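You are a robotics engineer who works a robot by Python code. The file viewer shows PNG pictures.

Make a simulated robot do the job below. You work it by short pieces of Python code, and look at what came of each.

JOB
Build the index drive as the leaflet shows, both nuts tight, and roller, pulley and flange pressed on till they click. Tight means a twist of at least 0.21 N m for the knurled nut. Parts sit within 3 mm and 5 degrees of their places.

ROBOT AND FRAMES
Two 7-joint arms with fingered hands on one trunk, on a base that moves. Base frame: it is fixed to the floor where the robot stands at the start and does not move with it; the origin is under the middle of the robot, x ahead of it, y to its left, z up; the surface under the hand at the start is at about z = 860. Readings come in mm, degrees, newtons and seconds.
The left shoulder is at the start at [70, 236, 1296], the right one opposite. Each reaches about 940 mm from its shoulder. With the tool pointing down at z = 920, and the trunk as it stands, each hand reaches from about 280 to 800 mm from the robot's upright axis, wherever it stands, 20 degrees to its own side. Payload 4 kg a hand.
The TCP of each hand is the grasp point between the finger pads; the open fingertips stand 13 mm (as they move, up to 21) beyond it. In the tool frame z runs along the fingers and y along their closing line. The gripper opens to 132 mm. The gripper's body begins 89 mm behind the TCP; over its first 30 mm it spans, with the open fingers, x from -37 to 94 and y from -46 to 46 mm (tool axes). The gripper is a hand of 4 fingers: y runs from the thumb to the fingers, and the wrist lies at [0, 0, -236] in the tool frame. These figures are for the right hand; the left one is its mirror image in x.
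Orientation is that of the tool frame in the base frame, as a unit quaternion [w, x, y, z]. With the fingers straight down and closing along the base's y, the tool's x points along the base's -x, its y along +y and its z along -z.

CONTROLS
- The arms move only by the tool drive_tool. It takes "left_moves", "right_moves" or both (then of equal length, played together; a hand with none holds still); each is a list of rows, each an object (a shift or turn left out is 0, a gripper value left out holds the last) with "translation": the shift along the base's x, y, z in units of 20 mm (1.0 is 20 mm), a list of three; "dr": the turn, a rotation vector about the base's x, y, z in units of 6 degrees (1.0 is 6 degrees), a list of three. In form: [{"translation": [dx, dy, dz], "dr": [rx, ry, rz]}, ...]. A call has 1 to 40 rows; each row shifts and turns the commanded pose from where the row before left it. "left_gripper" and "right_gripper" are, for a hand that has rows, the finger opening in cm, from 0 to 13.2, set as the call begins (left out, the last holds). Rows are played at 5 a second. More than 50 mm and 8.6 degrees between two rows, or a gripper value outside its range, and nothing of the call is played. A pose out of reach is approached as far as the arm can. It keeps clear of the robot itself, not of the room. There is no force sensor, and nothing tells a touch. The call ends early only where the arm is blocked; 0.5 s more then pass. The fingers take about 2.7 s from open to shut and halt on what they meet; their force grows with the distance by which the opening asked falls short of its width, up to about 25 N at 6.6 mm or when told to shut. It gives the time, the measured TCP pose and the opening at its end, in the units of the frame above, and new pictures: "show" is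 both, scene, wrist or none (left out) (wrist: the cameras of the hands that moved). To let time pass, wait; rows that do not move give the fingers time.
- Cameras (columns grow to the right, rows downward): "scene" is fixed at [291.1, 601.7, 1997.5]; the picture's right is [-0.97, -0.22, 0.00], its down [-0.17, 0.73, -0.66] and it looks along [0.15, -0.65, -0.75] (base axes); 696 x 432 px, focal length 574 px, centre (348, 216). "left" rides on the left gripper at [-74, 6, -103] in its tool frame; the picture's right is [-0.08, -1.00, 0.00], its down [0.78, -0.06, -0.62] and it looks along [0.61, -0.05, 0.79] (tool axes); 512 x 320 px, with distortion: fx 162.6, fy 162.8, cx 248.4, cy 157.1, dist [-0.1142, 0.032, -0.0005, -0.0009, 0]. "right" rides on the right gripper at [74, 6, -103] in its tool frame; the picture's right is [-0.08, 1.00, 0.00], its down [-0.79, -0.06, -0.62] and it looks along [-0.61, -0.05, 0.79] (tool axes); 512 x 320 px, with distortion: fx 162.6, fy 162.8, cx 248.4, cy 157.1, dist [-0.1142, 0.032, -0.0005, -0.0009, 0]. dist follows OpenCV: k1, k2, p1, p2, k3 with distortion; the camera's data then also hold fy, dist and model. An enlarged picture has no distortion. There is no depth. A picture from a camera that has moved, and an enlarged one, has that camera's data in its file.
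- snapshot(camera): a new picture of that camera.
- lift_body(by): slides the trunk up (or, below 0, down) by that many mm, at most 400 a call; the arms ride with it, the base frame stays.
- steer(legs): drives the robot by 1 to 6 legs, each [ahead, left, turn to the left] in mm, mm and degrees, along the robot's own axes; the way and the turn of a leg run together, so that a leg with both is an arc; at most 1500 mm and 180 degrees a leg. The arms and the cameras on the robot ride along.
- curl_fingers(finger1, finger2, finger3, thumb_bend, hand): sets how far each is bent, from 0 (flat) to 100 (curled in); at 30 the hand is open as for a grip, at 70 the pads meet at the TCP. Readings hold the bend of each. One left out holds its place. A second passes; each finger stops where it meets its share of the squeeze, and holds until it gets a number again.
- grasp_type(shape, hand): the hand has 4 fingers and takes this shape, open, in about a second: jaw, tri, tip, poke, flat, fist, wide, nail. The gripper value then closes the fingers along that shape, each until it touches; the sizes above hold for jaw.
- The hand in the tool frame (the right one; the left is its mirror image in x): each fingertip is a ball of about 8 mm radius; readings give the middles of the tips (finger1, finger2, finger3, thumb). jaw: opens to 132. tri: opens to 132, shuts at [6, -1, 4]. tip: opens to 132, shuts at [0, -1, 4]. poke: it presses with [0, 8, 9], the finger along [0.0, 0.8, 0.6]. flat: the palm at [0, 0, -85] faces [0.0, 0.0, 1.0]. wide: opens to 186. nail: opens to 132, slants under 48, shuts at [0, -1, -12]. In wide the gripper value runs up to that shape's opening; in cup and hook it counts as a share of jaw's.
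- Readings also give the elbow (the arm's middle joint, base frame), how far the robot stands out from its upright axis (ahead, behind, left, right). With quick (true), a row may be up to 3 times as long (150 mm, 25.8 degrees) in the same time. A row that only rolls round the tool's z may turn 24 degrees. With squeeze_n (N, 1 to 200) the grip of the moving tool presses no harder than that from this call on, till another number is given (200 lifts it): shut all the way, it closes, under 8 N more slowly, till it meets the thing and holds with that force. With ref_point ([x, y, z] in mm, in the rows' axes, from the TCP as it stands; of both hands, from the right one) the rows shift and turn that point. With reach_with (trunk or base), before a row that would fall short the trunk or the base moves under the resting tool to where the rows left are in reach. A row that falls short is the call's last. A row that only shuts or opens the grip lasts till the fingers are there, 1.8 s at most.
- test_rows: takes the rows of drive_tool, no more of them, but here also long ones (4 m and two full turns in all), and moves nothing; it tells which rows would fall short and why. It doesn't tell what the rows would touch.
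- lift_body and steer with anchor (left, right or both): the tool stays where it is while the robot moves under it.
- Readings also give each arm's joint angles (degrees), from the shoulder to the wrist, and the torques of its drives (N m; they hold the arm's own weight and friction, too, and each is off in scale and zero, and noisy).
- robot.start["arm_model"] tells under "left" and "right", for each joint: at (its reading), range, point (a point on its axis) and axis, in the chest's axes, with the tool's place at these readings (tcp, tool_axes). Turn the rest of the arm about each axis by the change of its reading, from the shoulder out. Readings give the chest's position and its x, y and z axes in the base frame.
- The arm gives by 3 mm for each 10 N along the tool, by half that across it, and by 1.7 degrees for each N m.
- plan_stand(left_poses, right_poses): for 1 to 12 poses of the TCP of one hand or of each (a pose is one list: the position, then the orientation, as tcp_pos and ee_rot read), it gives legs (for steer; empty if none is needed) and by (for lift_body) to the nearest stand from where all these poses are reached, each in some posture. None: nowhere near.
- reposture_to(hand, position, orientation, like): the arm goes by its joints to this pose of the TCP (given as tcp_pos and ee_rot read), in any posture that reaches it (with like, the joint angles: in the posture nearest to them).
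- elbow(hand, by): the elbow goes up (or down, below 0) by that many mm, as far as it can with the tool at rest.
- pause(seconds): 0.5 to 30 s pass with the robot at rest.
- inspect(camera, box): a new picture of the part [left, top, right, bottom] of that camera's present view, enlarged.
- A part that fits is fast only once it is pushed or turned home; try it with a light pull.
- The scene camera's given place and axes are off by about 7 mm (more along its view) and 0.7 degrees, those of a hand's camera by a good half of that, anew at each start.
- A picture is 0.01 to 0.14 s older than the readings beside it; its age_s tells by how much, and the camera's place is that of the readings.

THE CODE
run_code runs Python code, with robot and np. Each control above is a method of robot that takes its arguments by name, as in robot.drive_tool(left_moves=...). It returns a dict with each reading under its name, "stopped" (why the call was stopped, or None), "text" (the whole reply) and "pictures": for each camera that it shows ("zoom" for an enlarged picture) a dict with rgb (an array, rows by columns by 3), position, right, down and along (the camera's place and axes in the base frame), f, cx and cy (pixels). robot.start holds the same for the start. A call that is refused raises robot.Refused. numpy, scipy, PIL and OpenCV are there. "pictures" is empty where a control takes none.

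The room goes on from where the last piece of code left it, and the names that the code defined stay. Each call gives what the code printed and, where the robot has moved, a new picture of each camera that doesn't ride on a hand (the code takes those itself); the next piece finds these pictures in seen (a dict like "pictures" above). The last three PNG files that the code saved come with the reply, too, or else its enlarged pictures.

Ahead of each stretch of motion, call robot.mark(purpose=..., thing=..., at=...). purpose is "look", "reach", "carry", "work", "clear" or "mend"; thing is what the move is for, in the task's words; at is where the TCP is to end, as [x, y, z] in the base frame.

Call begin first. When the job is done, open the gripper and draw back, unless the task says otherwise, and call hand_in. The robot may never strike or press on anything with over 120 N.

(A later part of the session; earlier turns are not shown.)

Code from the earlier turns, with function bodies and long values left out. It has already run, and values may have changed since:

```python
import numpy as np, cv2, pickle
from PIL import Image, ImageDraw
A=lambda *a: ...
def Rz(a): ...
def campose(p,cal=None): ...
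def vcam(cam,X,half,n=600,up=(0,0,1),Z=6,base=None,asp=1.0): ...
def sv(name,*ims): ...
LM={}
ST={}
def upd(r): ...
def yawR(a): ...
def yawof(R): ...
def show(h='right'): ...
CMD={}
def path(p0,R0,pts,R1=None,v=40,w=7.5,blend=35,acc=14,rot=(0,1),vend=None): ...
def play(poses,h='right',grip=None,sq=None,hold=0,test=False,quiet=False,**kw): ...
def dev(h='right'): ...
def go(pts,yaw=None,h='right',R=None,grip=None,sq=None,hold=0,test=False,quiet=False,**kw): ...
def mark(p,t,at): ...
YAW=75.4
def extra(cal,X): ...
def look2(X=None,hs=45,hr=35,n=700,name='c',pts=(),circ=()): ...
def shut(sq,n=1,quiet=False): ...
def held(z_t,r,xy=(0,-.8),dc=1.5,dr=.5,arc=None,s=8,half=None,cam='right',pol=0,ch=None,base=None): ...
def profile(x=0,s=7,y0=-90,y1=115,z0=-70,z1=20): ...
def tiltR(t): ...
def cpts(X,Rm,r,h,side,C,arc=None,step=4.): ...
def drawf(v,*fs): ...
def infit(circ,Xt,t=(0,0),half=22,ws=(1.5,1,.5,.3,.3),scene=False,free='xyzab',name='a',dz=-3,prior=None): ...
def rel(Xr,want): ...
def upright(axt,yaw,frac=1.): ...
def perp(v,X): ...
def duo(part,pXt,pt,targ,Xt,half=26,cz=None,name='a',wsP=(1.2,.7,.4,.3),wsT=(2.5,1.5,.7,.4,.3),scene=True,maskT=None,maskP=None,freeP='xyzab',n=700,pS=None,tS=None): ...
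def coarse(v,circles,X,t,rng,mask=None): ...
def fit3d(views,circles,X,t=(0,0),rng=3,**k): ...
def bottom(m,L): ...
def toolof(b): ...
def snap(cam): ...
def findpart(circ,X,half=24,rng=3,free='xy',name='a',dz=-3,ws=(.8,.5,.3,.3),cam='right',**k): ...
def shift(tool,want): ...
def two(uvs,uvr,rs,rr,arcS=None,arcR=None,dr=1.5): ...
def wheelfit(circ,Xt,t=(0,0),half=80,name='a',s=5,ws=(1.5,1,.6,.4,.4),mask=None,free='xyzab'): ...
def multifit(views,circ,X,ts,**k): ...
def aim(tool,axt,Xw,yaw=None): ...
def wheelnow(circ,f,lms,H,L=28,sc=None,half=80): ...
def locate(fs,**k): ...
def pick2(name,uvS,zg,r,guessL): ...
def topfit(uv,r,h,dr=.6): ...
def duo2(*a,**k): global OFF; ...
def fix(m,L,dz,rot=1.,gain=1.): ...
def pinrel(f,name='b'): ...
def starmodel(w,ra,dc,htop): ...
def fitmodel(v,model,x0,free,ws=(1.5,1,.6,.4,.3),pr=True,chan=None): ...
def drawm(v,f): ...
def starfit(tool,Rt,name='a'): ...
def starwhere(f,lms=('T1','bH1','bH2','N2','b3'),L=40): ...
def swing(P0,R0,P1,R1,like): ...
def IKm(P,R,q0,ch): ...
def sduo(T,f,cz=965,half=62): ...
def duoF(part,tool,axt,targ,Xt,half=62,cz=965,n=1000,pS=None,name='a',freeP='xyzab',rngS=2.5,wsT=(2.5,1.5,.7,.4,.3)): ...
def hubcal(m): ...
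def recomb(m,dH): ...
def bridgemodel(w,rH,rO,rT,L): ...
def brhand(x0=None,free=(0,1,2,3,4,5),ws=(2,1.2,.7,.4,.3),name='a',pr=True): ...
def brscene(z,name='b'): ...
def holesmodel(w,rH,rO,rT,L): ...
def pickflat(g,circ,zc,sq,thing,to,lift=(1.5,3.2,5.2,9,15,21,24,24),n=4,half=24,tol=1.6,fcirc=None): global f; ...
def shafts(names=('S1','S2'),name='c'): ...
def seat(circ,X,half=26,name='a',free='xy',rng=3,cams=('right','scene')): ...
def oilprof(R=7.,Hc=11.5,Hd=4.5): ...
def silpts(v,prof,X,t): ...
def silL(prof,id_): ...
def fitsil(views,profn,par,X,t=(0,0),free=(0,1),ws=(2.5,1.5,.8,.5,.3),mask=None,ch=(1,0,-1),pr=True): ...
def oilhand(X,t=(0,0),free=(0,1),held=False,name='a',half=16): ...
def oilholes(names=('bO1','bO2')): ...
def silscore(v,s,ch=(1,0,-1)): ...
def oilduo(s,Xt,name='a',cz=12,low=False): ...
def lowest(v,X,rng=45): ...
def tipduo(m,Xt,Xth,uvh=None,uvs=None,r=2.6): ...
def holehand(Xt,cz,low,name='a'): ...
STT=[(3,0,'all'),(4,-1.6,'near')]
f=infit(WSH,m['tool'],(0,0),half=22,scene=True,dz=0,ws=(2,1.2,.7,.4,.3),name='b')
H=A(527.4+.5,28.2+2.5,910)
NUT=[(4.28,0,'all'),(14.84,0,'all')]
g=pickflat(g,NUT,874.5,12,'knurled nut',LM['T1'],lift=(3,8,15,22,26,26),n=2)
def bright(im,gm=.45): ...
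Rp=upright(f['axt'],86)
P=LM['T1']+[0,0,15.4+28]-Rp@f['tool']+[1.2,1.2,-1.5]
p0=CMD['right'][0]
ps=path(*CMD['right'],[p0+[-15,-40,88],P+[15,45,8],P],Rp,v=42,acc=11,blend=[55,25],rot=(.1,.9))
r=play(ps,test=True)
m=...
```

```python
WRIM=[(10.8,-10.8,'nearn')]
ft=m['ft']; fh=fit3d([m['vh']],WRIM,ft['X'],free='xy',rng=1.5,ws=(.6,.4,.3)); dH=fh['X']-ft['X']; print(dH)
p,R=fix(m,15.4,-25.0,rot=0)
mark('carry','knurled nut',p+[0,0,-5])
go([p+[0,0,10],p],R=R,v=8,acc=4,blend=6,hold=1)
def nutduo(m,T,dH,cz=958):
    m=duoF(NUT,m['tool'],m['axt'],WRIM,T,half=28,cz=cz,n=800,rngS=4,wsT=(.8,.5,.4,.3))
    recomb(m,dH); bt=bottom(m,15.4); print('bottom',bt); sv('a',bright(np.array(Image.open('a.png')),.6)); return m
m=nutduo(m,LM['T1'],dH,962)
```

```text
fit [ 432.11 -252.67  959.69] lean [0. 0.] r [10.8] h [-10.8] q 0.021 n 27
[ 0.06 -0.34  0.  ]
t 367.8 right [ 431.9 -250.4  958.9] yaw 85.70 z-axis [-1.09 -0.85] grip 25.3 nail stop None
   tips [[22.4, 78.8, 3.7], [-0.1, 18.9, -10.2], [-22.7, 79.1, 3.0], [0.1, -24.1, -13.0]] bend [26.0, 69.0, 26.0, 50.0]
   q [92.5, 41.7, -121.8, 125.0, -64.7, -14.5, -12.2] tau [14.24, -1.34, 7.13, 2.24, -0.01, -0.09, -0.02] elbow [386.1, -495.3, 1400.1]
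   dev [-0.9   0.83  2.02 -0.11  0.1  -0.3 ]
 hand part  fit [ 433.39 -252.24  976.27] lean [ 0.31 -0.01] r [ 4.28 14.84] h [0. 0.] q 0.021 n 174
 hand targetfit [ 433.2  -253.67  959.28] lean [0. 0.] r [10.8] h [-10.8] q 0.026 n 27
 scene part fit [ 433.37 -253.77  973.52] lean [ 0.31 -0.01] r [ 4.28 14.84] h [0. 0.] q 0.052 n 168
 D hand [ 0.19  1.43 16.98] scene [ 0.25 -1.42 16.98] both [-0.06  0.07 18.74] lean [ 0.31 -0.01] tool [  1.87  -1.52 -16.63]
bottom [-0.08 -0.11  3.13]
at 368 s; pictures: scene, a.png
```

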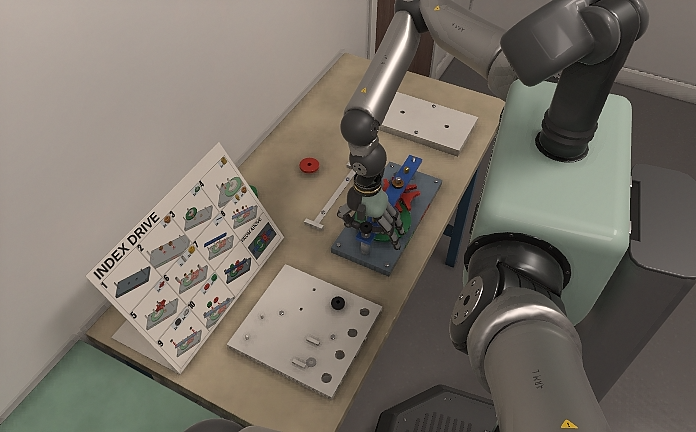

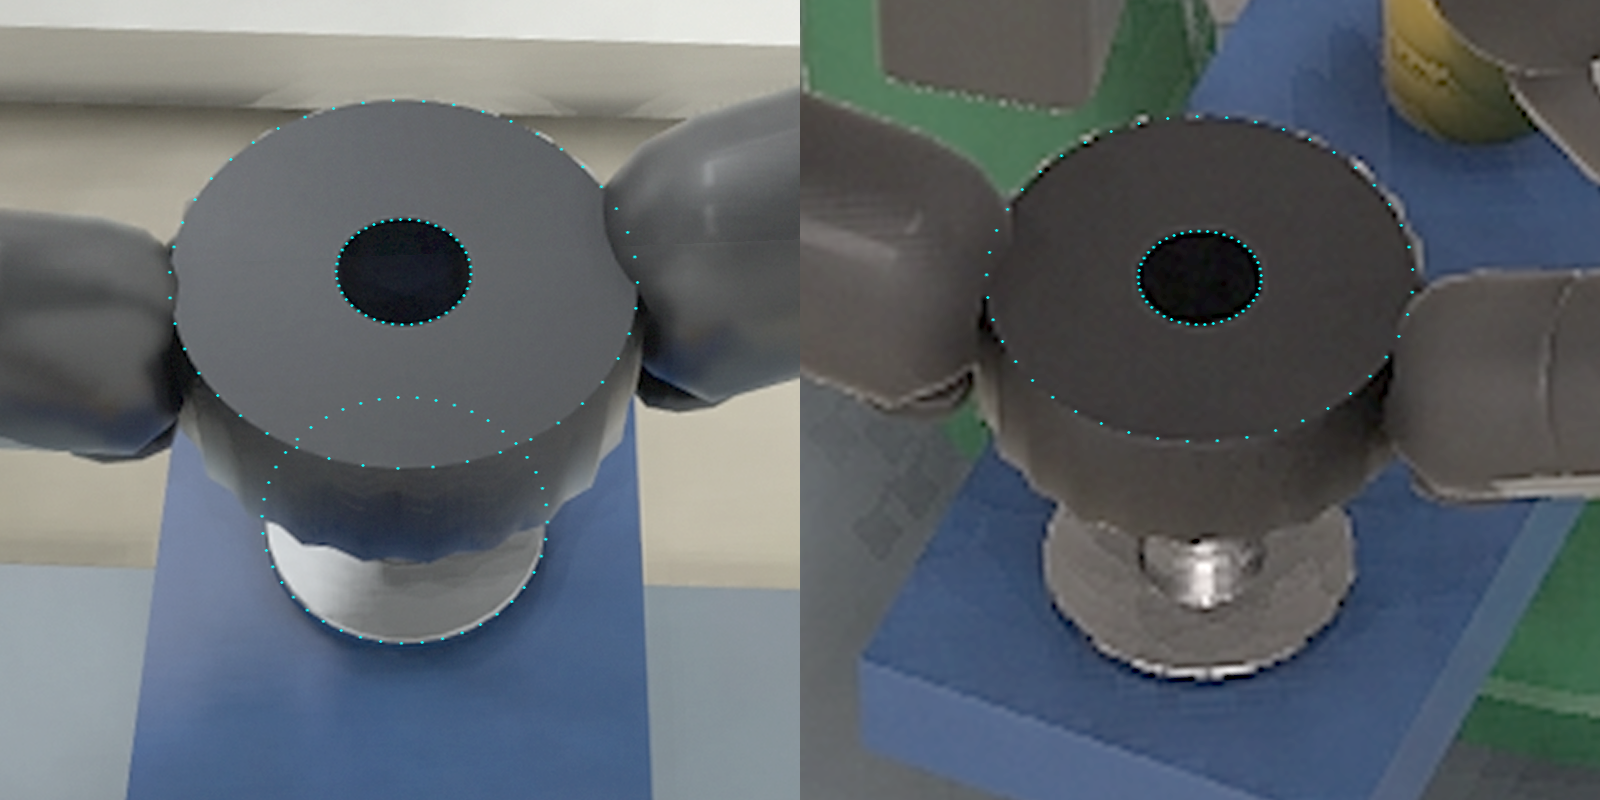

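```python
p=CMD['right'][0].copy(); R=CMD['right'][1]
mark('work','knurled nut',p+[0,0,-14])
play([(p+[0,0,-z],R) for z in (1.5,3,4.5,6,7,7)])
m=nutduo(m,LM['T1'],dH,960)
```

```text
t 369.3 right [ 432.4 -250.6  951.2] yaw 85.70 z-axis [-1.09 -0.85] grip 25.3 nail stop None
   tips [[22.4, 78.8, 3.7], [0.5, 19.5, -12.4], [-22.7, 79.1, 3.0], [0.1, -24.1, -13.0]] bend [26.0, 69.0, 26.0, 50.0]
   q [91.5, 41.6, -122.1, 124.2, -64.0, -15.2, -13.0] tau [15.0, -0.7, 6.86, 2.1, -0.2, 0.03, 0.01] elbow [387.2, -491.9, 1395.0]
   dev [-0.4   0.63  1.32 -0.11  0.1  -0.3 ]
 hand part  fit [ 432.18 -253.55  968.12] lean [0.67 0.24] r [ 4.28 14.84] h [0. 0.] q 0.023 n 175
 hand targetfit [ 431.82 -254.66  958.19] lean [0. 0.] r [10.8] h [-10.8] q 0.022 n 26
 scene part fit [ 433.38 -254.23  966.47] lean [0.67 0.24] r [ 4.28 14.84] h [0. 0.] q 0.047 n 168
 D hand [0.36 1.1  9.93] scene [ 0.25 -1.88  9.93] both [ 0.02 -0.34 11.78] lean [0.67 0.24] tool [  1.7   -1.64 -16.59]
bottom [-0.1  -0.58 -3.83]
at 369 s; pictures: scene, a.png
```

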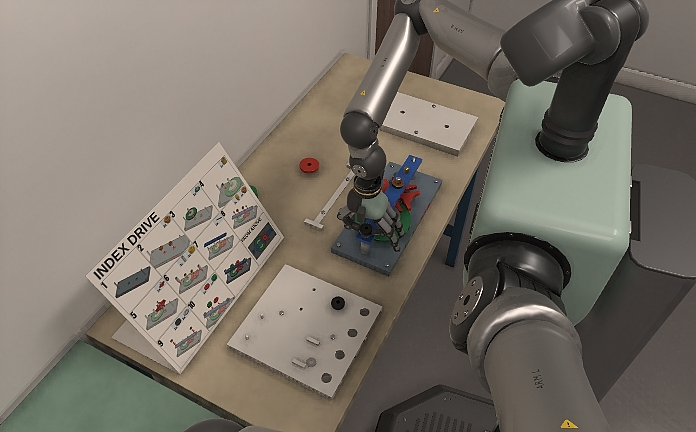

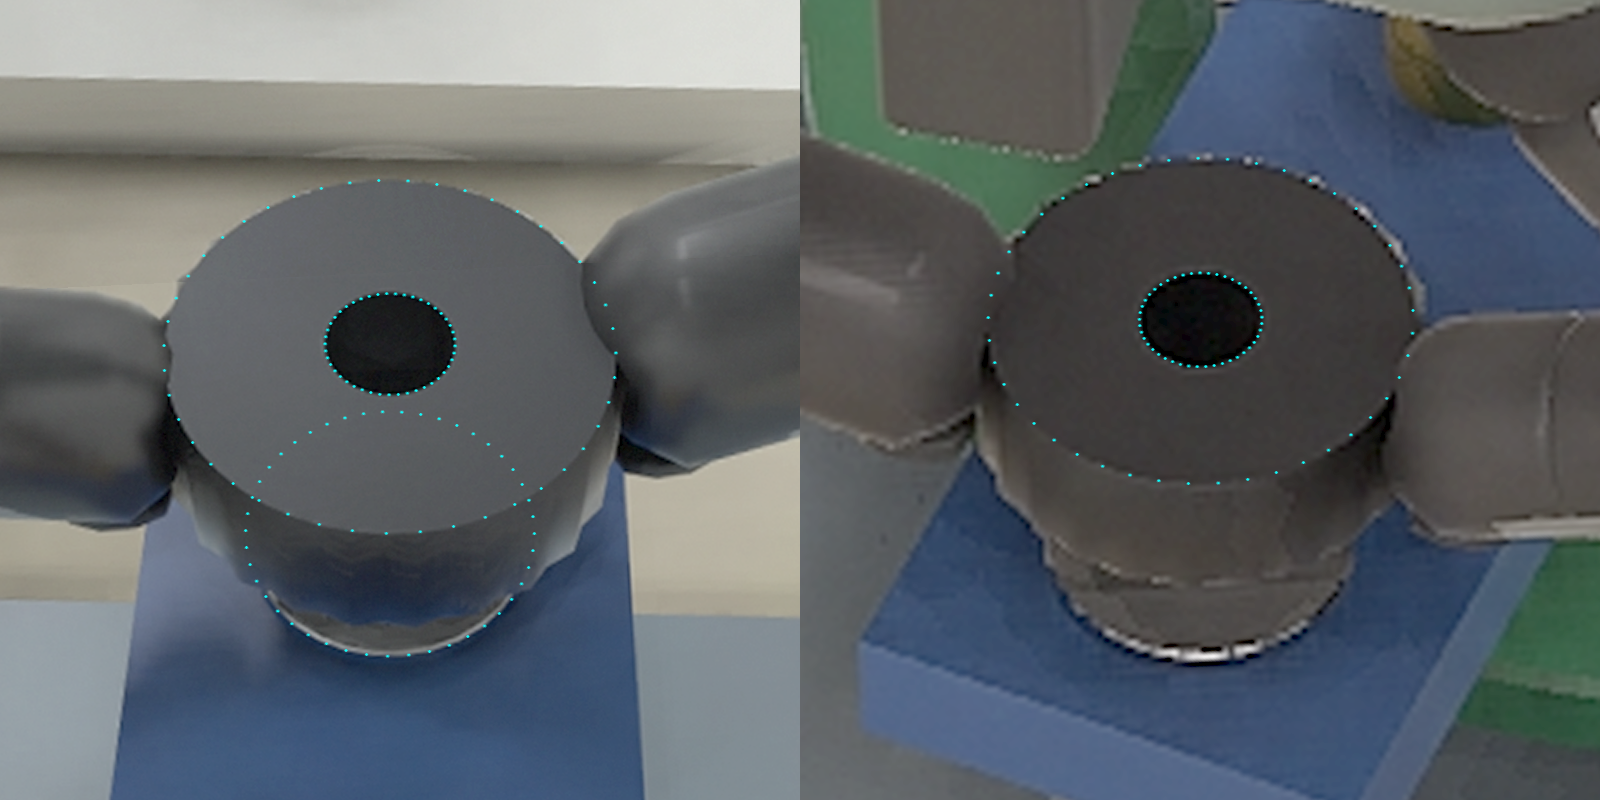

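```python
p=CMD['right'][0]+[0,.3,0]; R=CMD['right'][1]
play([(p+[0,0,-z],R) for z in (1.2,2.4,3.5,3.5)])
def nutz(T,z0,name='b',tol=3):
    """height of the nut's top on the stud's axis, from the scene camera"""
    v=vcam('scene',A(T[0],T[1],z0-4),26,700); f=fit3d([v],NUT,A(T[0],T[1],z0),free='xy',rng=tol,ws=(.8,.4,.3),pr=False)
    C=campose(v['base'])[0]; d=f['X']-C; s=(T[1]-C[1])/d[1]; X=C+d*s; sv(name,bright(drawf(v,f),.6)); print('nut top',X[2].round(2),'x off',(X[0]-T[0]).round(2)); return X[2]
nutz(LM['T1'],965)
f=infit(NUT,m['tool'],(0,0),half=26,dz=-4,name='a')
```

```text
t 370.4 right [ 432.  -251.   947.2] yaw 85.70 z-axis [-1.   -0.77] grip 25.5 nail stop None
   tips [[22.4, 78.8, 3.7], [0.5, 19.5, -12.4], [-22.7, 77.9, 4.2], [0.1, -24.1, -13.0]] bend [26.0, 70.0, 26.0, 50.0]
   q [91.0, 41.3, -122.2, 123.8, -63.7, -15.7, -13.1] tau [14.67, -0.97, 7.43, 2.79, 0.23, -0.14, -0.01] elbow [382.3, -490.8, 1396.6]
   dev [-0.8  -0.07  0.82 -0.03  0.02 -0.3 ]
nut top 964.85 x off 0.04
fit [ 431.02 -252.78  965.52] lean [0.06 0.4 ] r [ 4.28 14.84] h [0. 0.] q 0.022 n 174
   in tool [  1.9   -1.68 -16.79] lean in tool [0.6  0.95]
at 370 s; pictures: scene, b.png, a.png
```

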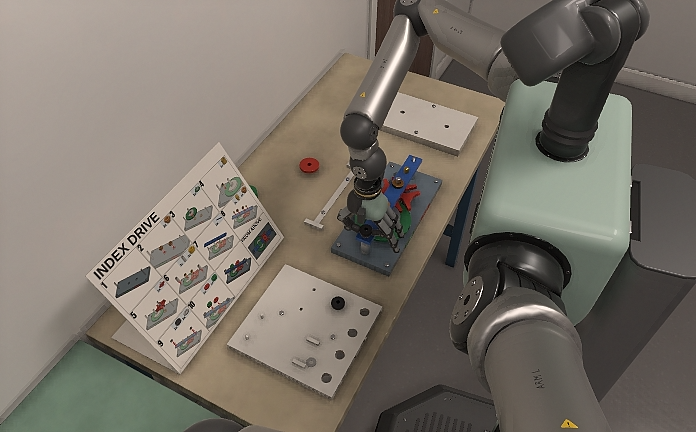

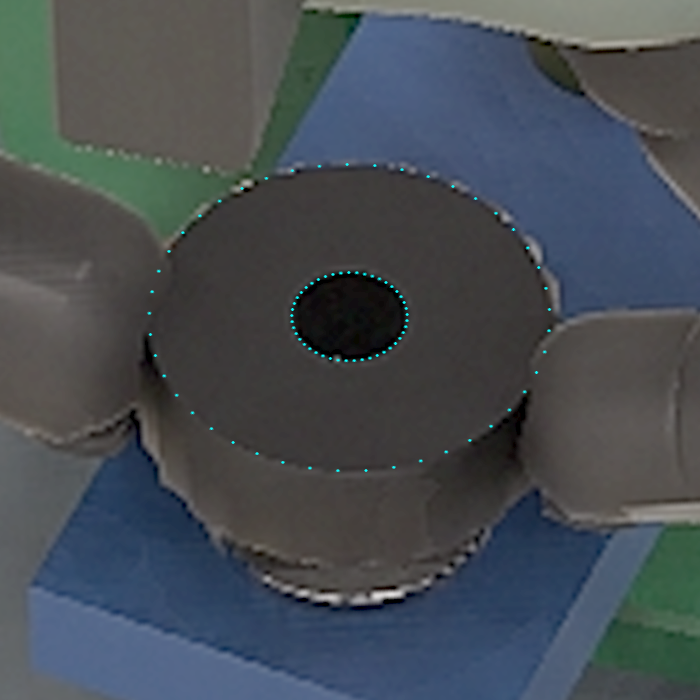

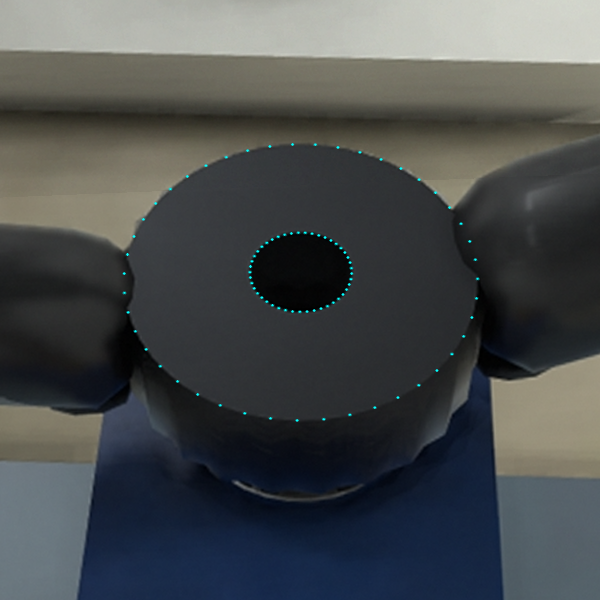

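```python
p=CMD['right'][0]+[0,0,0]; R=CMD['right'][1]
play([(p+[0,0,-z],R) for z in (1.1,2.2,2.2)])
nutz(LM['T1'],963.5)
f=infit(NUT,m['tool'],(0,0),half=26,dz=-4,name='a')
```

```text
t 371.1 right [ 431.6 -249.2  947.4] yaw 85.70 z-axis [-1.   -0.77] grip 25.6 nail stop None
   tips [[22.4, 78.8, 3.7], [0.5, 19.5, -12.4], [-22.7, 77.9, 4.2], [0.1, -24.1, -13.0]] bend [26.0, 70.0, 26.0, 50.0]
   q [90.9, 41.3, -122.2, 123.7, -63.6, -15.8, -13.3] tau [13.97, -1.16, 6.36, 2.71, 0.45, -0.02, 0.06] elbow [384.8, -492.1, 1391.4]
   dev [-1.2   1.73  3.22 -0.03  0.02 -0.3 ]
nut top 964.84 x off -0.01
fit [ 432.4  -252.07  966.92] lean [-0.08  0.28] r [ 4.28 14.84] h [0. 0.] q 0.017 n 176
   in tool [  2.02  -1.61 -17.51] lean in tool [0.59 0.95]
at 371 s; pictures: scene, b.png, a.png
```

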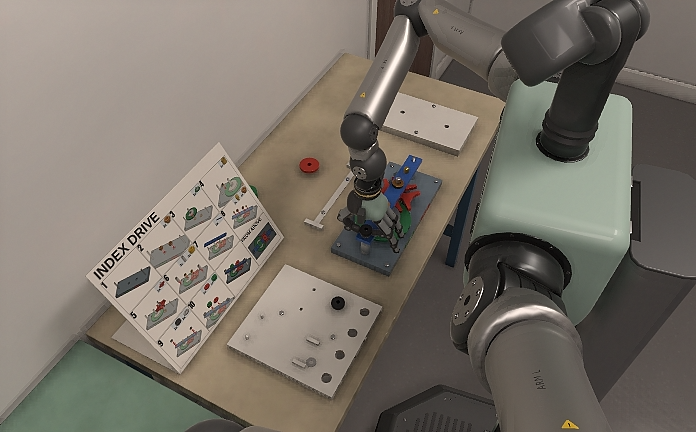

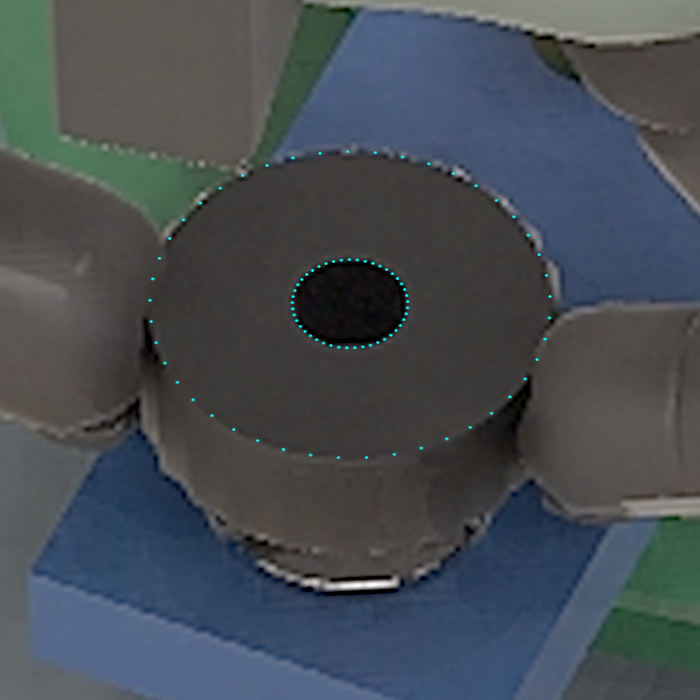

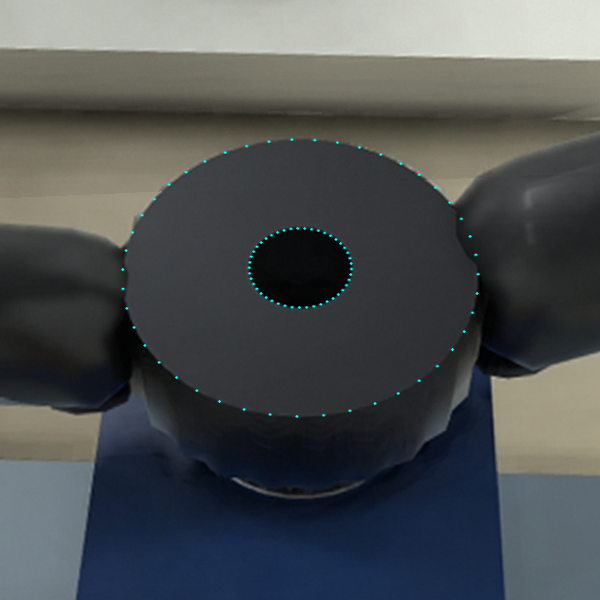

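```python
def turn_about(c_tool,ang,dz=0,step=8.2):
    p,R=CMD['right']; C=p+R@A(c_tool); n=int(np.ceil(abs(ang)/step)); out=[]
    for k in range(1,n+1):
        Q=Rz(ang*k/n); out.append((C+Q@(p-C)+[0,0,dz*k/n],Q@R))
    return out
ps=turn_about([1.9,-1.6,-10],-72,dz=0)
mark('work','knurled nut',ps[-1][0])
play(ps,hold=1)
f=infit(NUT,f['tool'],(0,0),half=26,dz=-4,name='a')
a,b=look2(LM['T1']+[0,-20,0],hs=70,hr=70)
```

```text
t 373.3 right [ 433.2 -248.6  946.7] yaw 13.89 z-axis [-0.88  0.59] grip 25.6 nail stop None
   tips [[22.4, 78.8, 3.7], [0.5, 19.5, -12.4], [-22.7, 77.9, 4.2], [0.1, -24.1, -13.0]] bend [26.0, 70.0, 26.0, 50.0]
   q [85.7, 44.5, -115.9, 122.7, -66.3, -16.9, 55.3] tau [13.12, -0.42, 6.27, 1.6, 0.15, -0.32, 0.07] elbow [370.2, -503.4, 1374.0]
   dev [-2.51  2.07  2.52 -0.12 -0.13 -0.1 ]
fit [ 431.79 -251.85  964.79] lean [0.36 0.15] r [ 4.28 14.84] h [0. 0.] q 0.028 n 175
   in tool [  1.87  -1.5  -17.63] lean in tool [0.29 0.8 ]
at 373 s; pictures: scene, a.png, c.png
```

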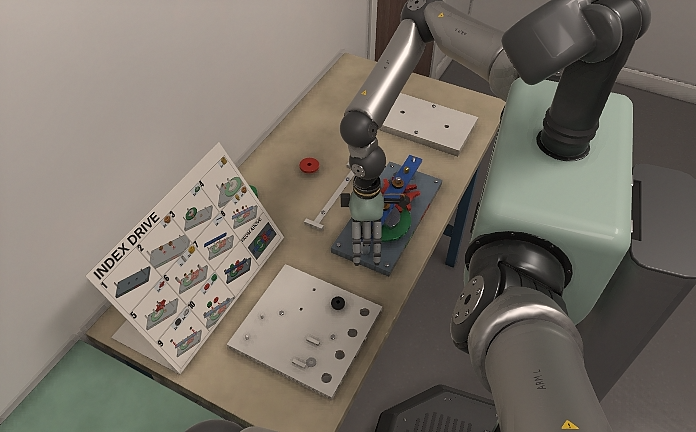

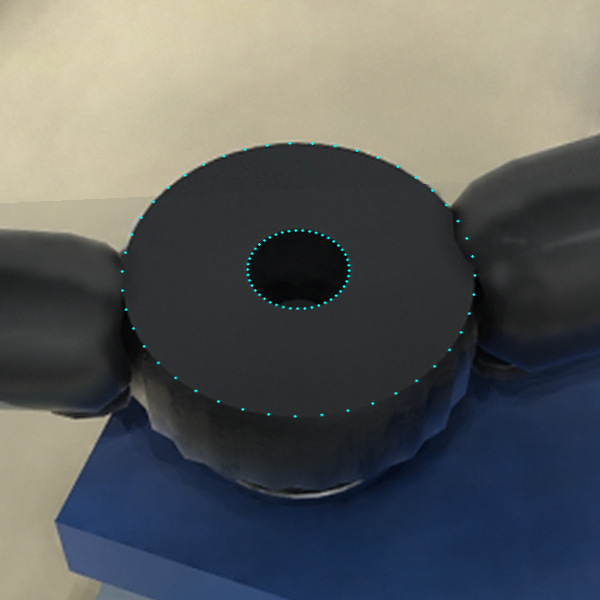

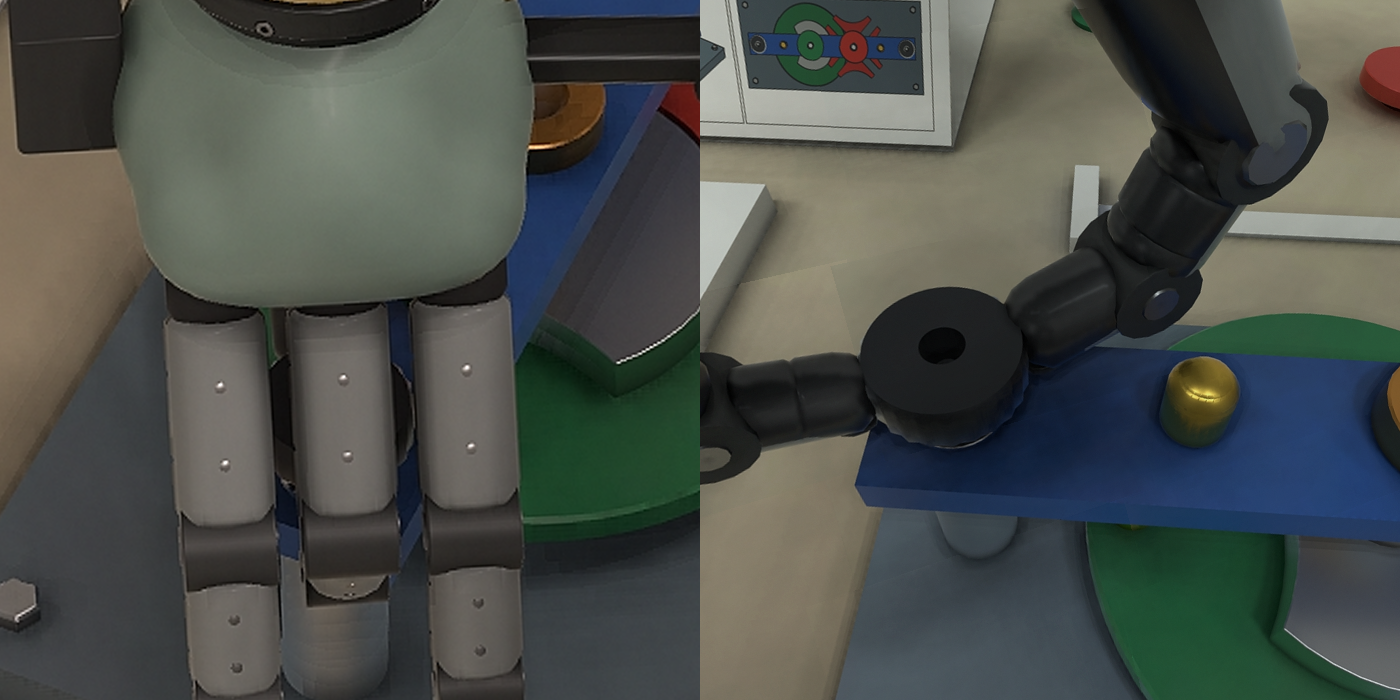

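```python
p,R=CMD['right']; C=p+R@A(1.9,-1.6,-10); print(C)
NC=A(C[0],C[1],962.5)
mark('work','knurled nut',NC)
play([],grip=42,hold=2,quiet=True)
go(NC+[0,0,6],R=yawR(20),v=12,acc=8,quiet=True)
upd(robot.grasp_type(shape='tip',hand='right')); show()
def roll(ang,step=23.5):
    p,R=CMD['right']; n=int(np.ceil(abs(ang)/step)); w=np.ones(n)
    if n>=3:
        n=int(np.ceil(abs(ang)/step+.8)); w=np.ones(n); w[0]=w[-1]=.6
    a=np.cumsum(w)/w.sum()*ang; return [(p,Rz(x)@R) for x in a]
ps=roll(80,step=12)
play(ps,test=True)
play(ps,grip=42,hold=2)
z=nutz(LM['T1'],964.5)
snap('right'); g=findpart(NUT,A(LM['T1'][0],LM['T1'][1],z),half=26,rng=4,free='xyz',dz=-4)
a,b=look2(LM['T1']+[0,0,10],hs=70,hr=70)
```

```text
[ 434.44 -252.81  954.18]
t 377.3 right [ 432.  -252.9  969.3] yaw 19.58 z-axis [-0.23 -0.04] grip 129.3 tip stop None
   tips [[23.2, 100.9, -11.5], [0.1, 72.1, 4.9], [-22.9, 102.9, -11.6], [-0.2, -74.1, 3.2]] bend [2.0, 31.0, 1.0, 32.0]
   q [88.5, 45.2, -115.1, 126.2, -69.0, -15.9, 52.6] tau [14.18, -1.37, 6.94, 3.05, 0.01, 0.03, -0.06] elbow [369.4, -504.8, 1388.6]
8 every row is in reach
right fingertips at the last pose, as now bent (base frame): [[337.0, -292.0, 980.0], [361.0, -265.0, 964.0], [328.0, -247.0, 981.0], [506.0, -240.0, 965.0]]
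t 379.8 right [ 432.7 -253.3  969.7] yaw 99.98 z-axis [ 0.03 -0.32] grip 42.2 tip stop None
   tips [[23.3, 100.1, -9.9], [-0.3, 29.6, 4.7], [-23.0, 101.8, -11.4], [0.1, -32.7, 3.1]] bend [3.0, 57.0, 1.0, 57.0]
   q [93.1, 43.4, -120.8, 126.5, -65.2, -14.8, -26.5] tau [13.69, -1.03, 6.88, 2.11, -0.08, 0.03, 0.03] elbow [375.5, -499.4, 1406.6]
   dev [-1.74 -0.49  1.2  -0.32 -0.03 -0.02]
nut top 964.62 x off 0.01
fit [ 433.5 -252.6  964.9] lean [0. 0.] r [ 4.28 14.84] h [0. 0.] q 0.029 n 174
   in tool [-0.41 -0.44  5.31] tcp [ 433.15 -253.05  970.22] cmd [ 434.44 -252.81  968.5 ]
at 380 s; pictures: scene, b.png, a.png, c.png
```

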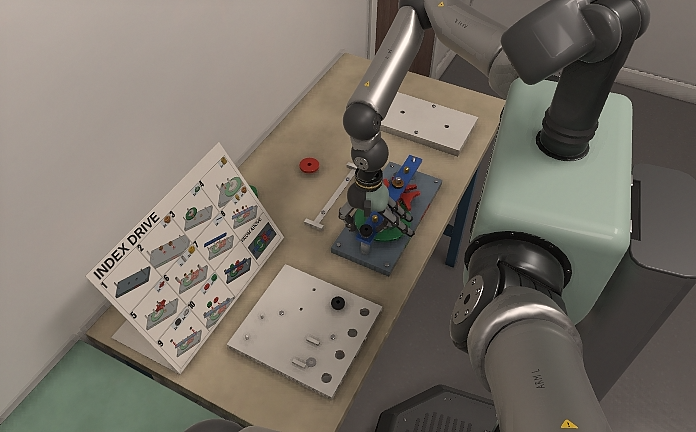

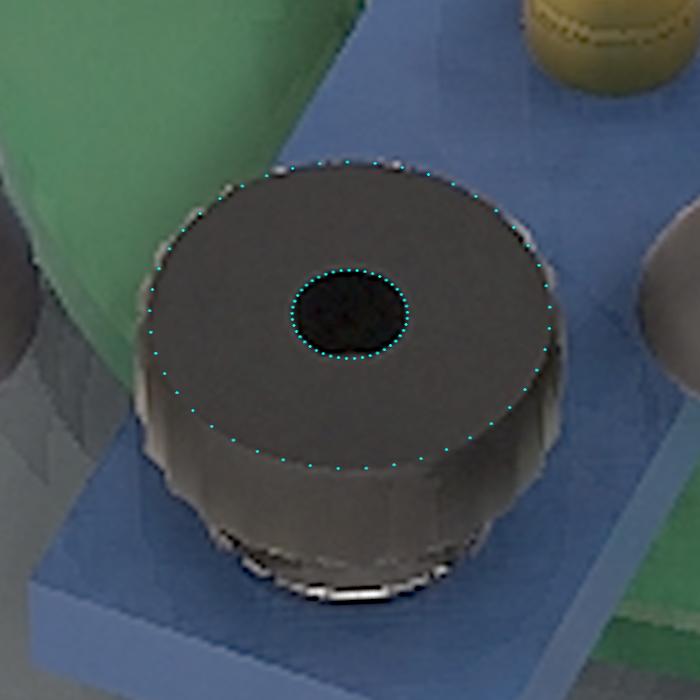

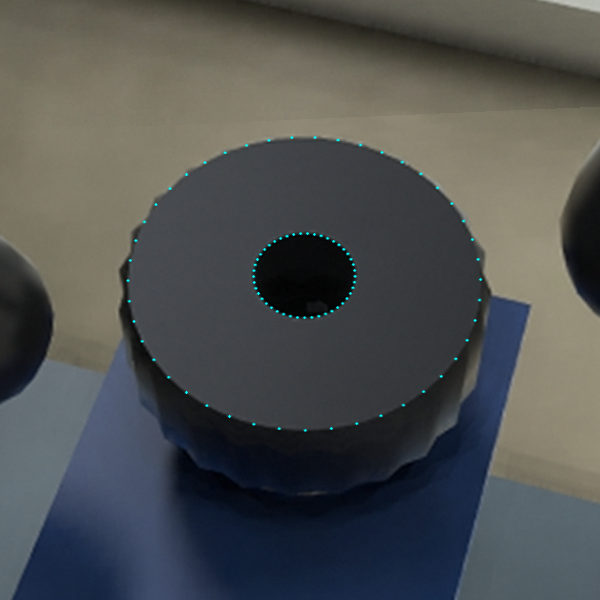

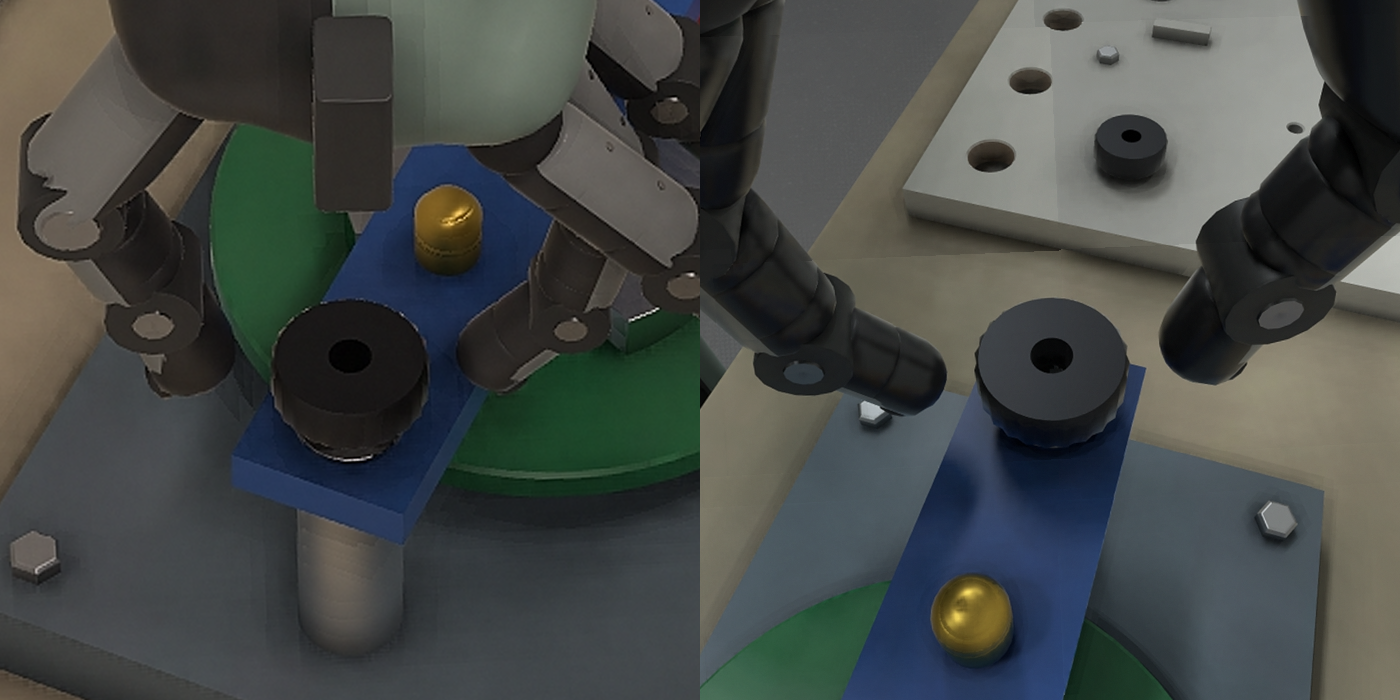

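```python
d=shift(g['tool'],(0,-.3)); NC=CMD['right'][0]+d; NC[2]=962.6
mark('work','knurled nut',NC)
play(roll(30,step=15),grip=38,quiet=True)
play([(NC+[0,0,2.5],CMD['right'][1]),(NC,CMD['right'][1])],quiet=True)
shut(15,2)
f=infit(NUT,A(0,-.5,-.5),(0,0),half=26,dz=-4,name='b')
ps=roll(-218)
r=play(ps,test=True)
q=A(ST['right_joint angles'])
```

```text
t 383.0 right [ 431.8 -251.6  963.7] yaw 129.84 z-axis [ 0. -0.] grip 25.6 tip stop None
   tips [[22.5, 89.0, -1.6], [0.4, 20.7, 4.7], [-22.9, 87.2, 0.0], [0.0, -23.3, 3.0]] bend [15.0, 63.0, 17.0, 62.0]
   q [93.9, 42.7, -123.2, 126.1, -62.9, -15.0, -56.9] tau [14.61, -2.61, 6.81, 2.44, -0.33, 0.1, -0.08] elbow [378.5, -496.4, 1409.1]
   dev [-2.7   0.78  1.1  -0.    0.   -0.16]
fit [ 432.61 -251.91  964.76] lean [-0.28  0.28] r [ 4.28 14.84] h [0. 0.] q 0.022 n 174
   in tool [ 0.92 -0.57 -1.03] lean in tool [-0.34  0.09]
11 every row is in reach
right fingertips at the last pose, as now bent (base frame): [[521.0, -226.0, 965.0], [453.0, -251.0, 958.0], [521.0, -272.0, 963.0], [410.0, -253.0, 960.0]]
at 383 s; pictures: scene, b.png
```

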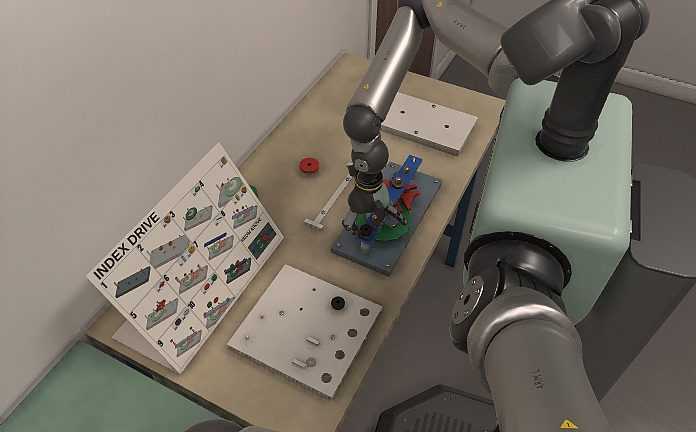

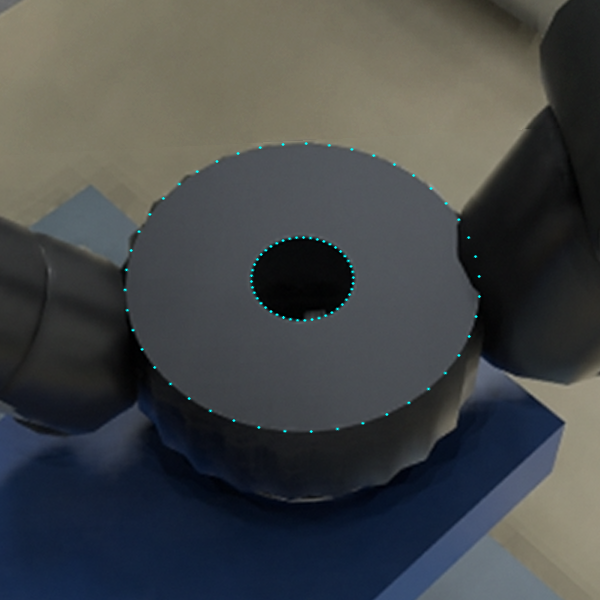

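```python
play(ps,hold=1)
f=infit(NUT,f['tool'],(0,0),half=26,dz=-4,name='a')
a,b=look2(LM['T1']+[0,-20,10],hs=70,hr=70)
```

```text
t 385.6 right [ 433.3 -252.6  963.1] yaw -88.22 z-axis [ 0.08 -0.08] grip 25.6 tip stop None
   tips [[23.3, 77.7, 4.4], [0.4, 20.7, 4.7], [-23.2, 76.9, 3.3], [0.2, -21.8, 3.0]] bend [27.0, 63.0, 26.0, 62.0]
   q [82.5, 46.5, -108.7, 125.1, -72.8, -18.2, 158.8] tau [13.37, -0.44, 6.56, 3.15, -0.35, 0.21, -0.06] elbow [362.9, -509.2, 1365.9]
   dev [-1.2  -0.22  0.5  -0.08 -0.08 -0.22]
fit [ 433.09 -251.66  963.52] lean [ 0.05 -0.27] r [ 4.28 14.84] h [0. 0.] q 0.040 n 178
   in tool [ 0.84 -0.16 -0.75] lean in tool [-0.41  0.14]
at 386 s; pictures: scene, a.png, c.png
```

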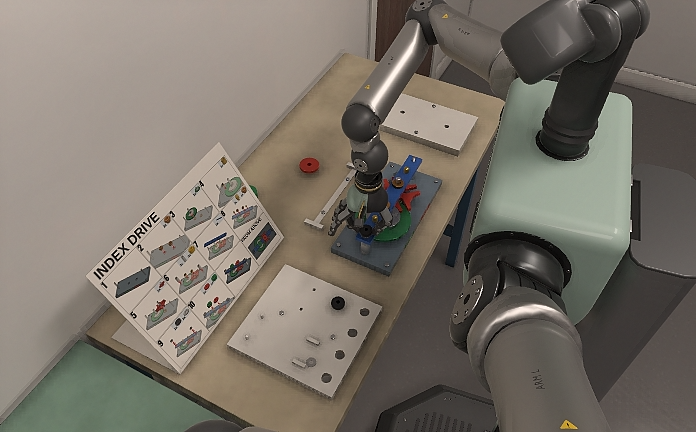

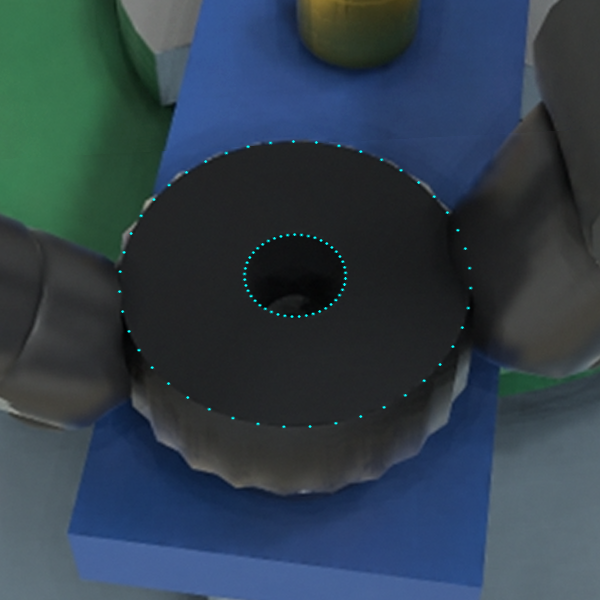

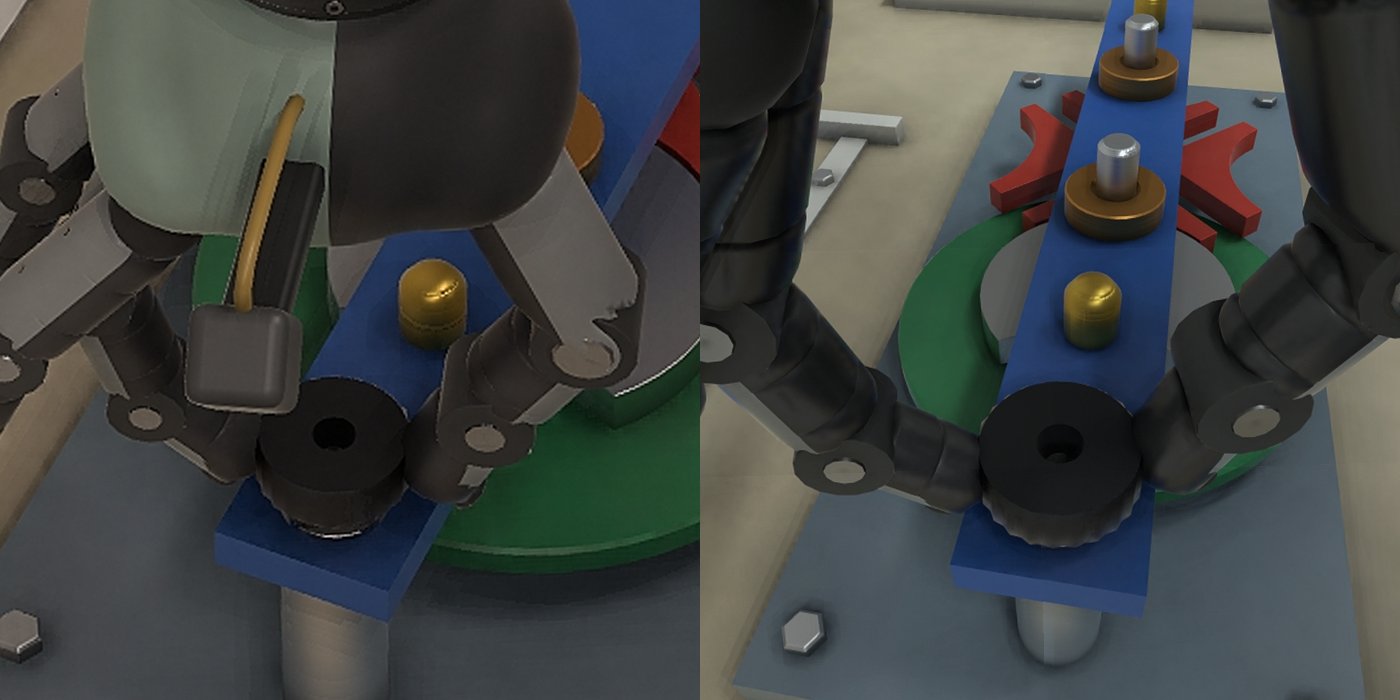

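```python
def stroke(T,z,back,fwd,sq=15,opn=38,step=23.5):
    """wind back with the pinch open, grip, turn clockwise; z: the nut's top now"""
    R=CMD['right'][1]; p=A(NC[0],NC[1],z+ZOFF); up=p+[0,0,5]
    ps=[CMD['right']]*2+[(up,R)]; CM=CMD['right']; CMD['right']=(up,R); ps+=roll(back); CMD['right']=CM; R1=ps[-1][1]; ps+=[(p,R1)]
    r=play(ps,grip=opn,quiet=True)
    if r['stopped']: return None
    r=play([CMD['right']]*2+roll(-fwd,step),grip=0,sq=sq,hold=1,quiet=True)
    print('t',ST['time'],'grip',ST['right_grip_width'],'dev',dev(),'tau',ST['right_joint torques'][4:],'q7',ST['right_joint angles'][6],r['stopped'])
    return r
ZOFF=962.6-964.62+0.2
z=nutz(LM['T1'],963.9); zs=[z]
for i in range(3):
    r=stroke(LM['T1'],z,218,218)
    if r is None or r['stopped']: break
    z1=nutz(LM['T1'],z-.75,tol=1.5); zs.append(z1)
    adv=z-z1; z=z1
    if adv<.55: break
print(zs)
f=infit(NUT,f['tool'],(0,0),half=26,dz=-4,name='a')
```

```text
nut top 963.85 x off 0.02
t 393.7 grip 24.3 dev [-0.8  -0.22  0.57 -0.    0.16 -0.38] tau [0.05, -0.13, 0.0] q7 158.7 None
nut top 963.11 x off 0.01
t 401.7 grip 25.9 dev [-0.9   0.28  1.91  0.   -0.   -0.06] tau [-0.71, -0.05, -0.04] q7 158.7 None
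nut top 962.37 x off 0.0
t 409.4 grip 27.8 dev [-0.2   0.88  1.55  0.08  0.24 -0.06] tau [-0.24, -0.5, 0.03] q7 158.2 None
nut top 961.63 x off -0.02
[np.float64(963.8547142436148), np.float64(963.1057265382685), np.float64(962.3682550492717), np.float64(961.6325222819055)]
fit [ 432.8  -250.35  963.3 ] lean [ 0.16 -0.45] r [ 4.28 14.84] h [0. 0.] q 0.043 n 164
   in tool [0.53 0.19 0.05] lean in tool [-0.26  0.03]
at 409 s; pictures: scene, b.png, a.png
```

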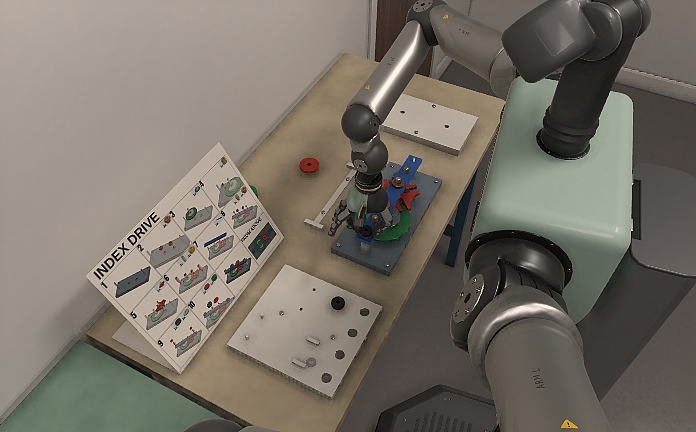

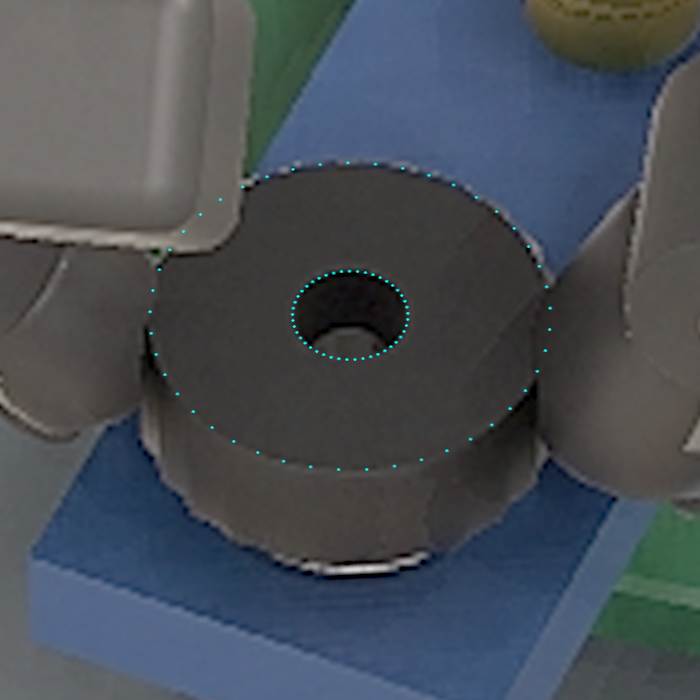

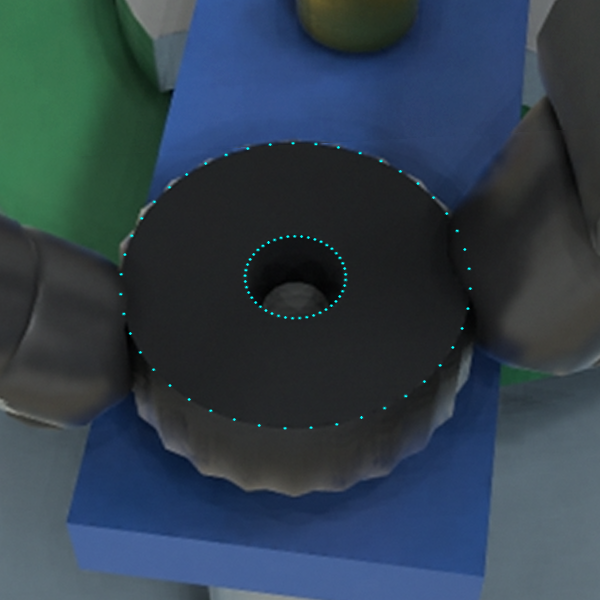

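```python
def windback(z,back,opn=38,dz=-.8):
    R=CMD['right'][1]; p=A(NC[0],NC[1],z+ZOFF+dz); up=p+[0,0,5.5]
    ps=[CMD['right']]*2+[(up,R)]; CM=CMD['right']; CMD['right']=(up,R); ps+=roll(back); CMD['right']=CM; R1=ps[-1][1]; ps+=[(p,R1)]
    return play(ps,grip=opn,quiet=True)
def rep(): print('t',ST['time'],'yaw %.1f'%yawof(CMD['right'][1]),'grip',ST['right_grip_width'],'dev',dev(),'tau',ST['right_joint torques'][4:],'q7',ST['right_joint angles'][6],ST['stopped'])
windback(z,218)
play([CMD['right']]*2,grip=0,sq=24,quiet=True); rep()
tot=0
for a_ in (60,36,30,30,30,30):
    play(roll(-a_,step=12),quiet=True); tot+=a_; rep()
    if ST['right_joint torques'][6]>.17 or dev()[5]>.35: break
print(tot)
f=infit(NUT,f['tool'],(0,0),half=26,dz=-4,name='a')
```

```text
t 415.1 yaw 130.0 grip 27.1 dev [-0.6   1.28  2.49  0.1   0.21 -0.16] tau [-0.11, -0.1, 0.04] q7 -57.7 None
t 416.8 yaw 70.0 grip 27.0 dev [-0.3   1.48  2.29 -0.13  0.19 -0.36] tau [-0.33, -0.37, -0.06] q7 1.9 None
t 418.0 yaw 34.0 grip 26.4 dev [-0.3   1.28  2.29  0.14 -0.08 -0.03] tau [-0.81, 0.12, -0.01] q7 37.3 None
t 419.2 yaw 4.0 grip 26.4 dev [-0.2   1.38  2.09 -0.01  0.34 -0.45] tau [-0.43, -0.05, -0.03] q7 67.3 None
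t 420.4 yaw -26.0 grip 26.4 dev [-0.1   1.28  2.09 -0.06  0.25 -0.35] tau [-0.61, -0.25, 0.02] q7 97.0 None
t 421.5 yaw -56.0 grip 26.4 dev [-0.4   1.38  1.99  0.15  0.05 -0.46] tau [-0.54, 0.24, -0.01] q7 126.7 None
t 422.6 yaw -86.0 grip 26.4 dev [-0.3   1.18  1.99  0.16  0.17 -0.51] tau [-0.91, 0.12, 0.03] q7 156.2 None
216
fit [ 432.73 -251.16  961.34] lean [ 0.07 -0.14] r [ 4.28 14.84] h [0. 0.] q 0.054 n 169
   in tool [ 0.69  0.09 -0.61] lean in tool [0.07 0.06]
at 423 s; pictures: scene, a.png
```

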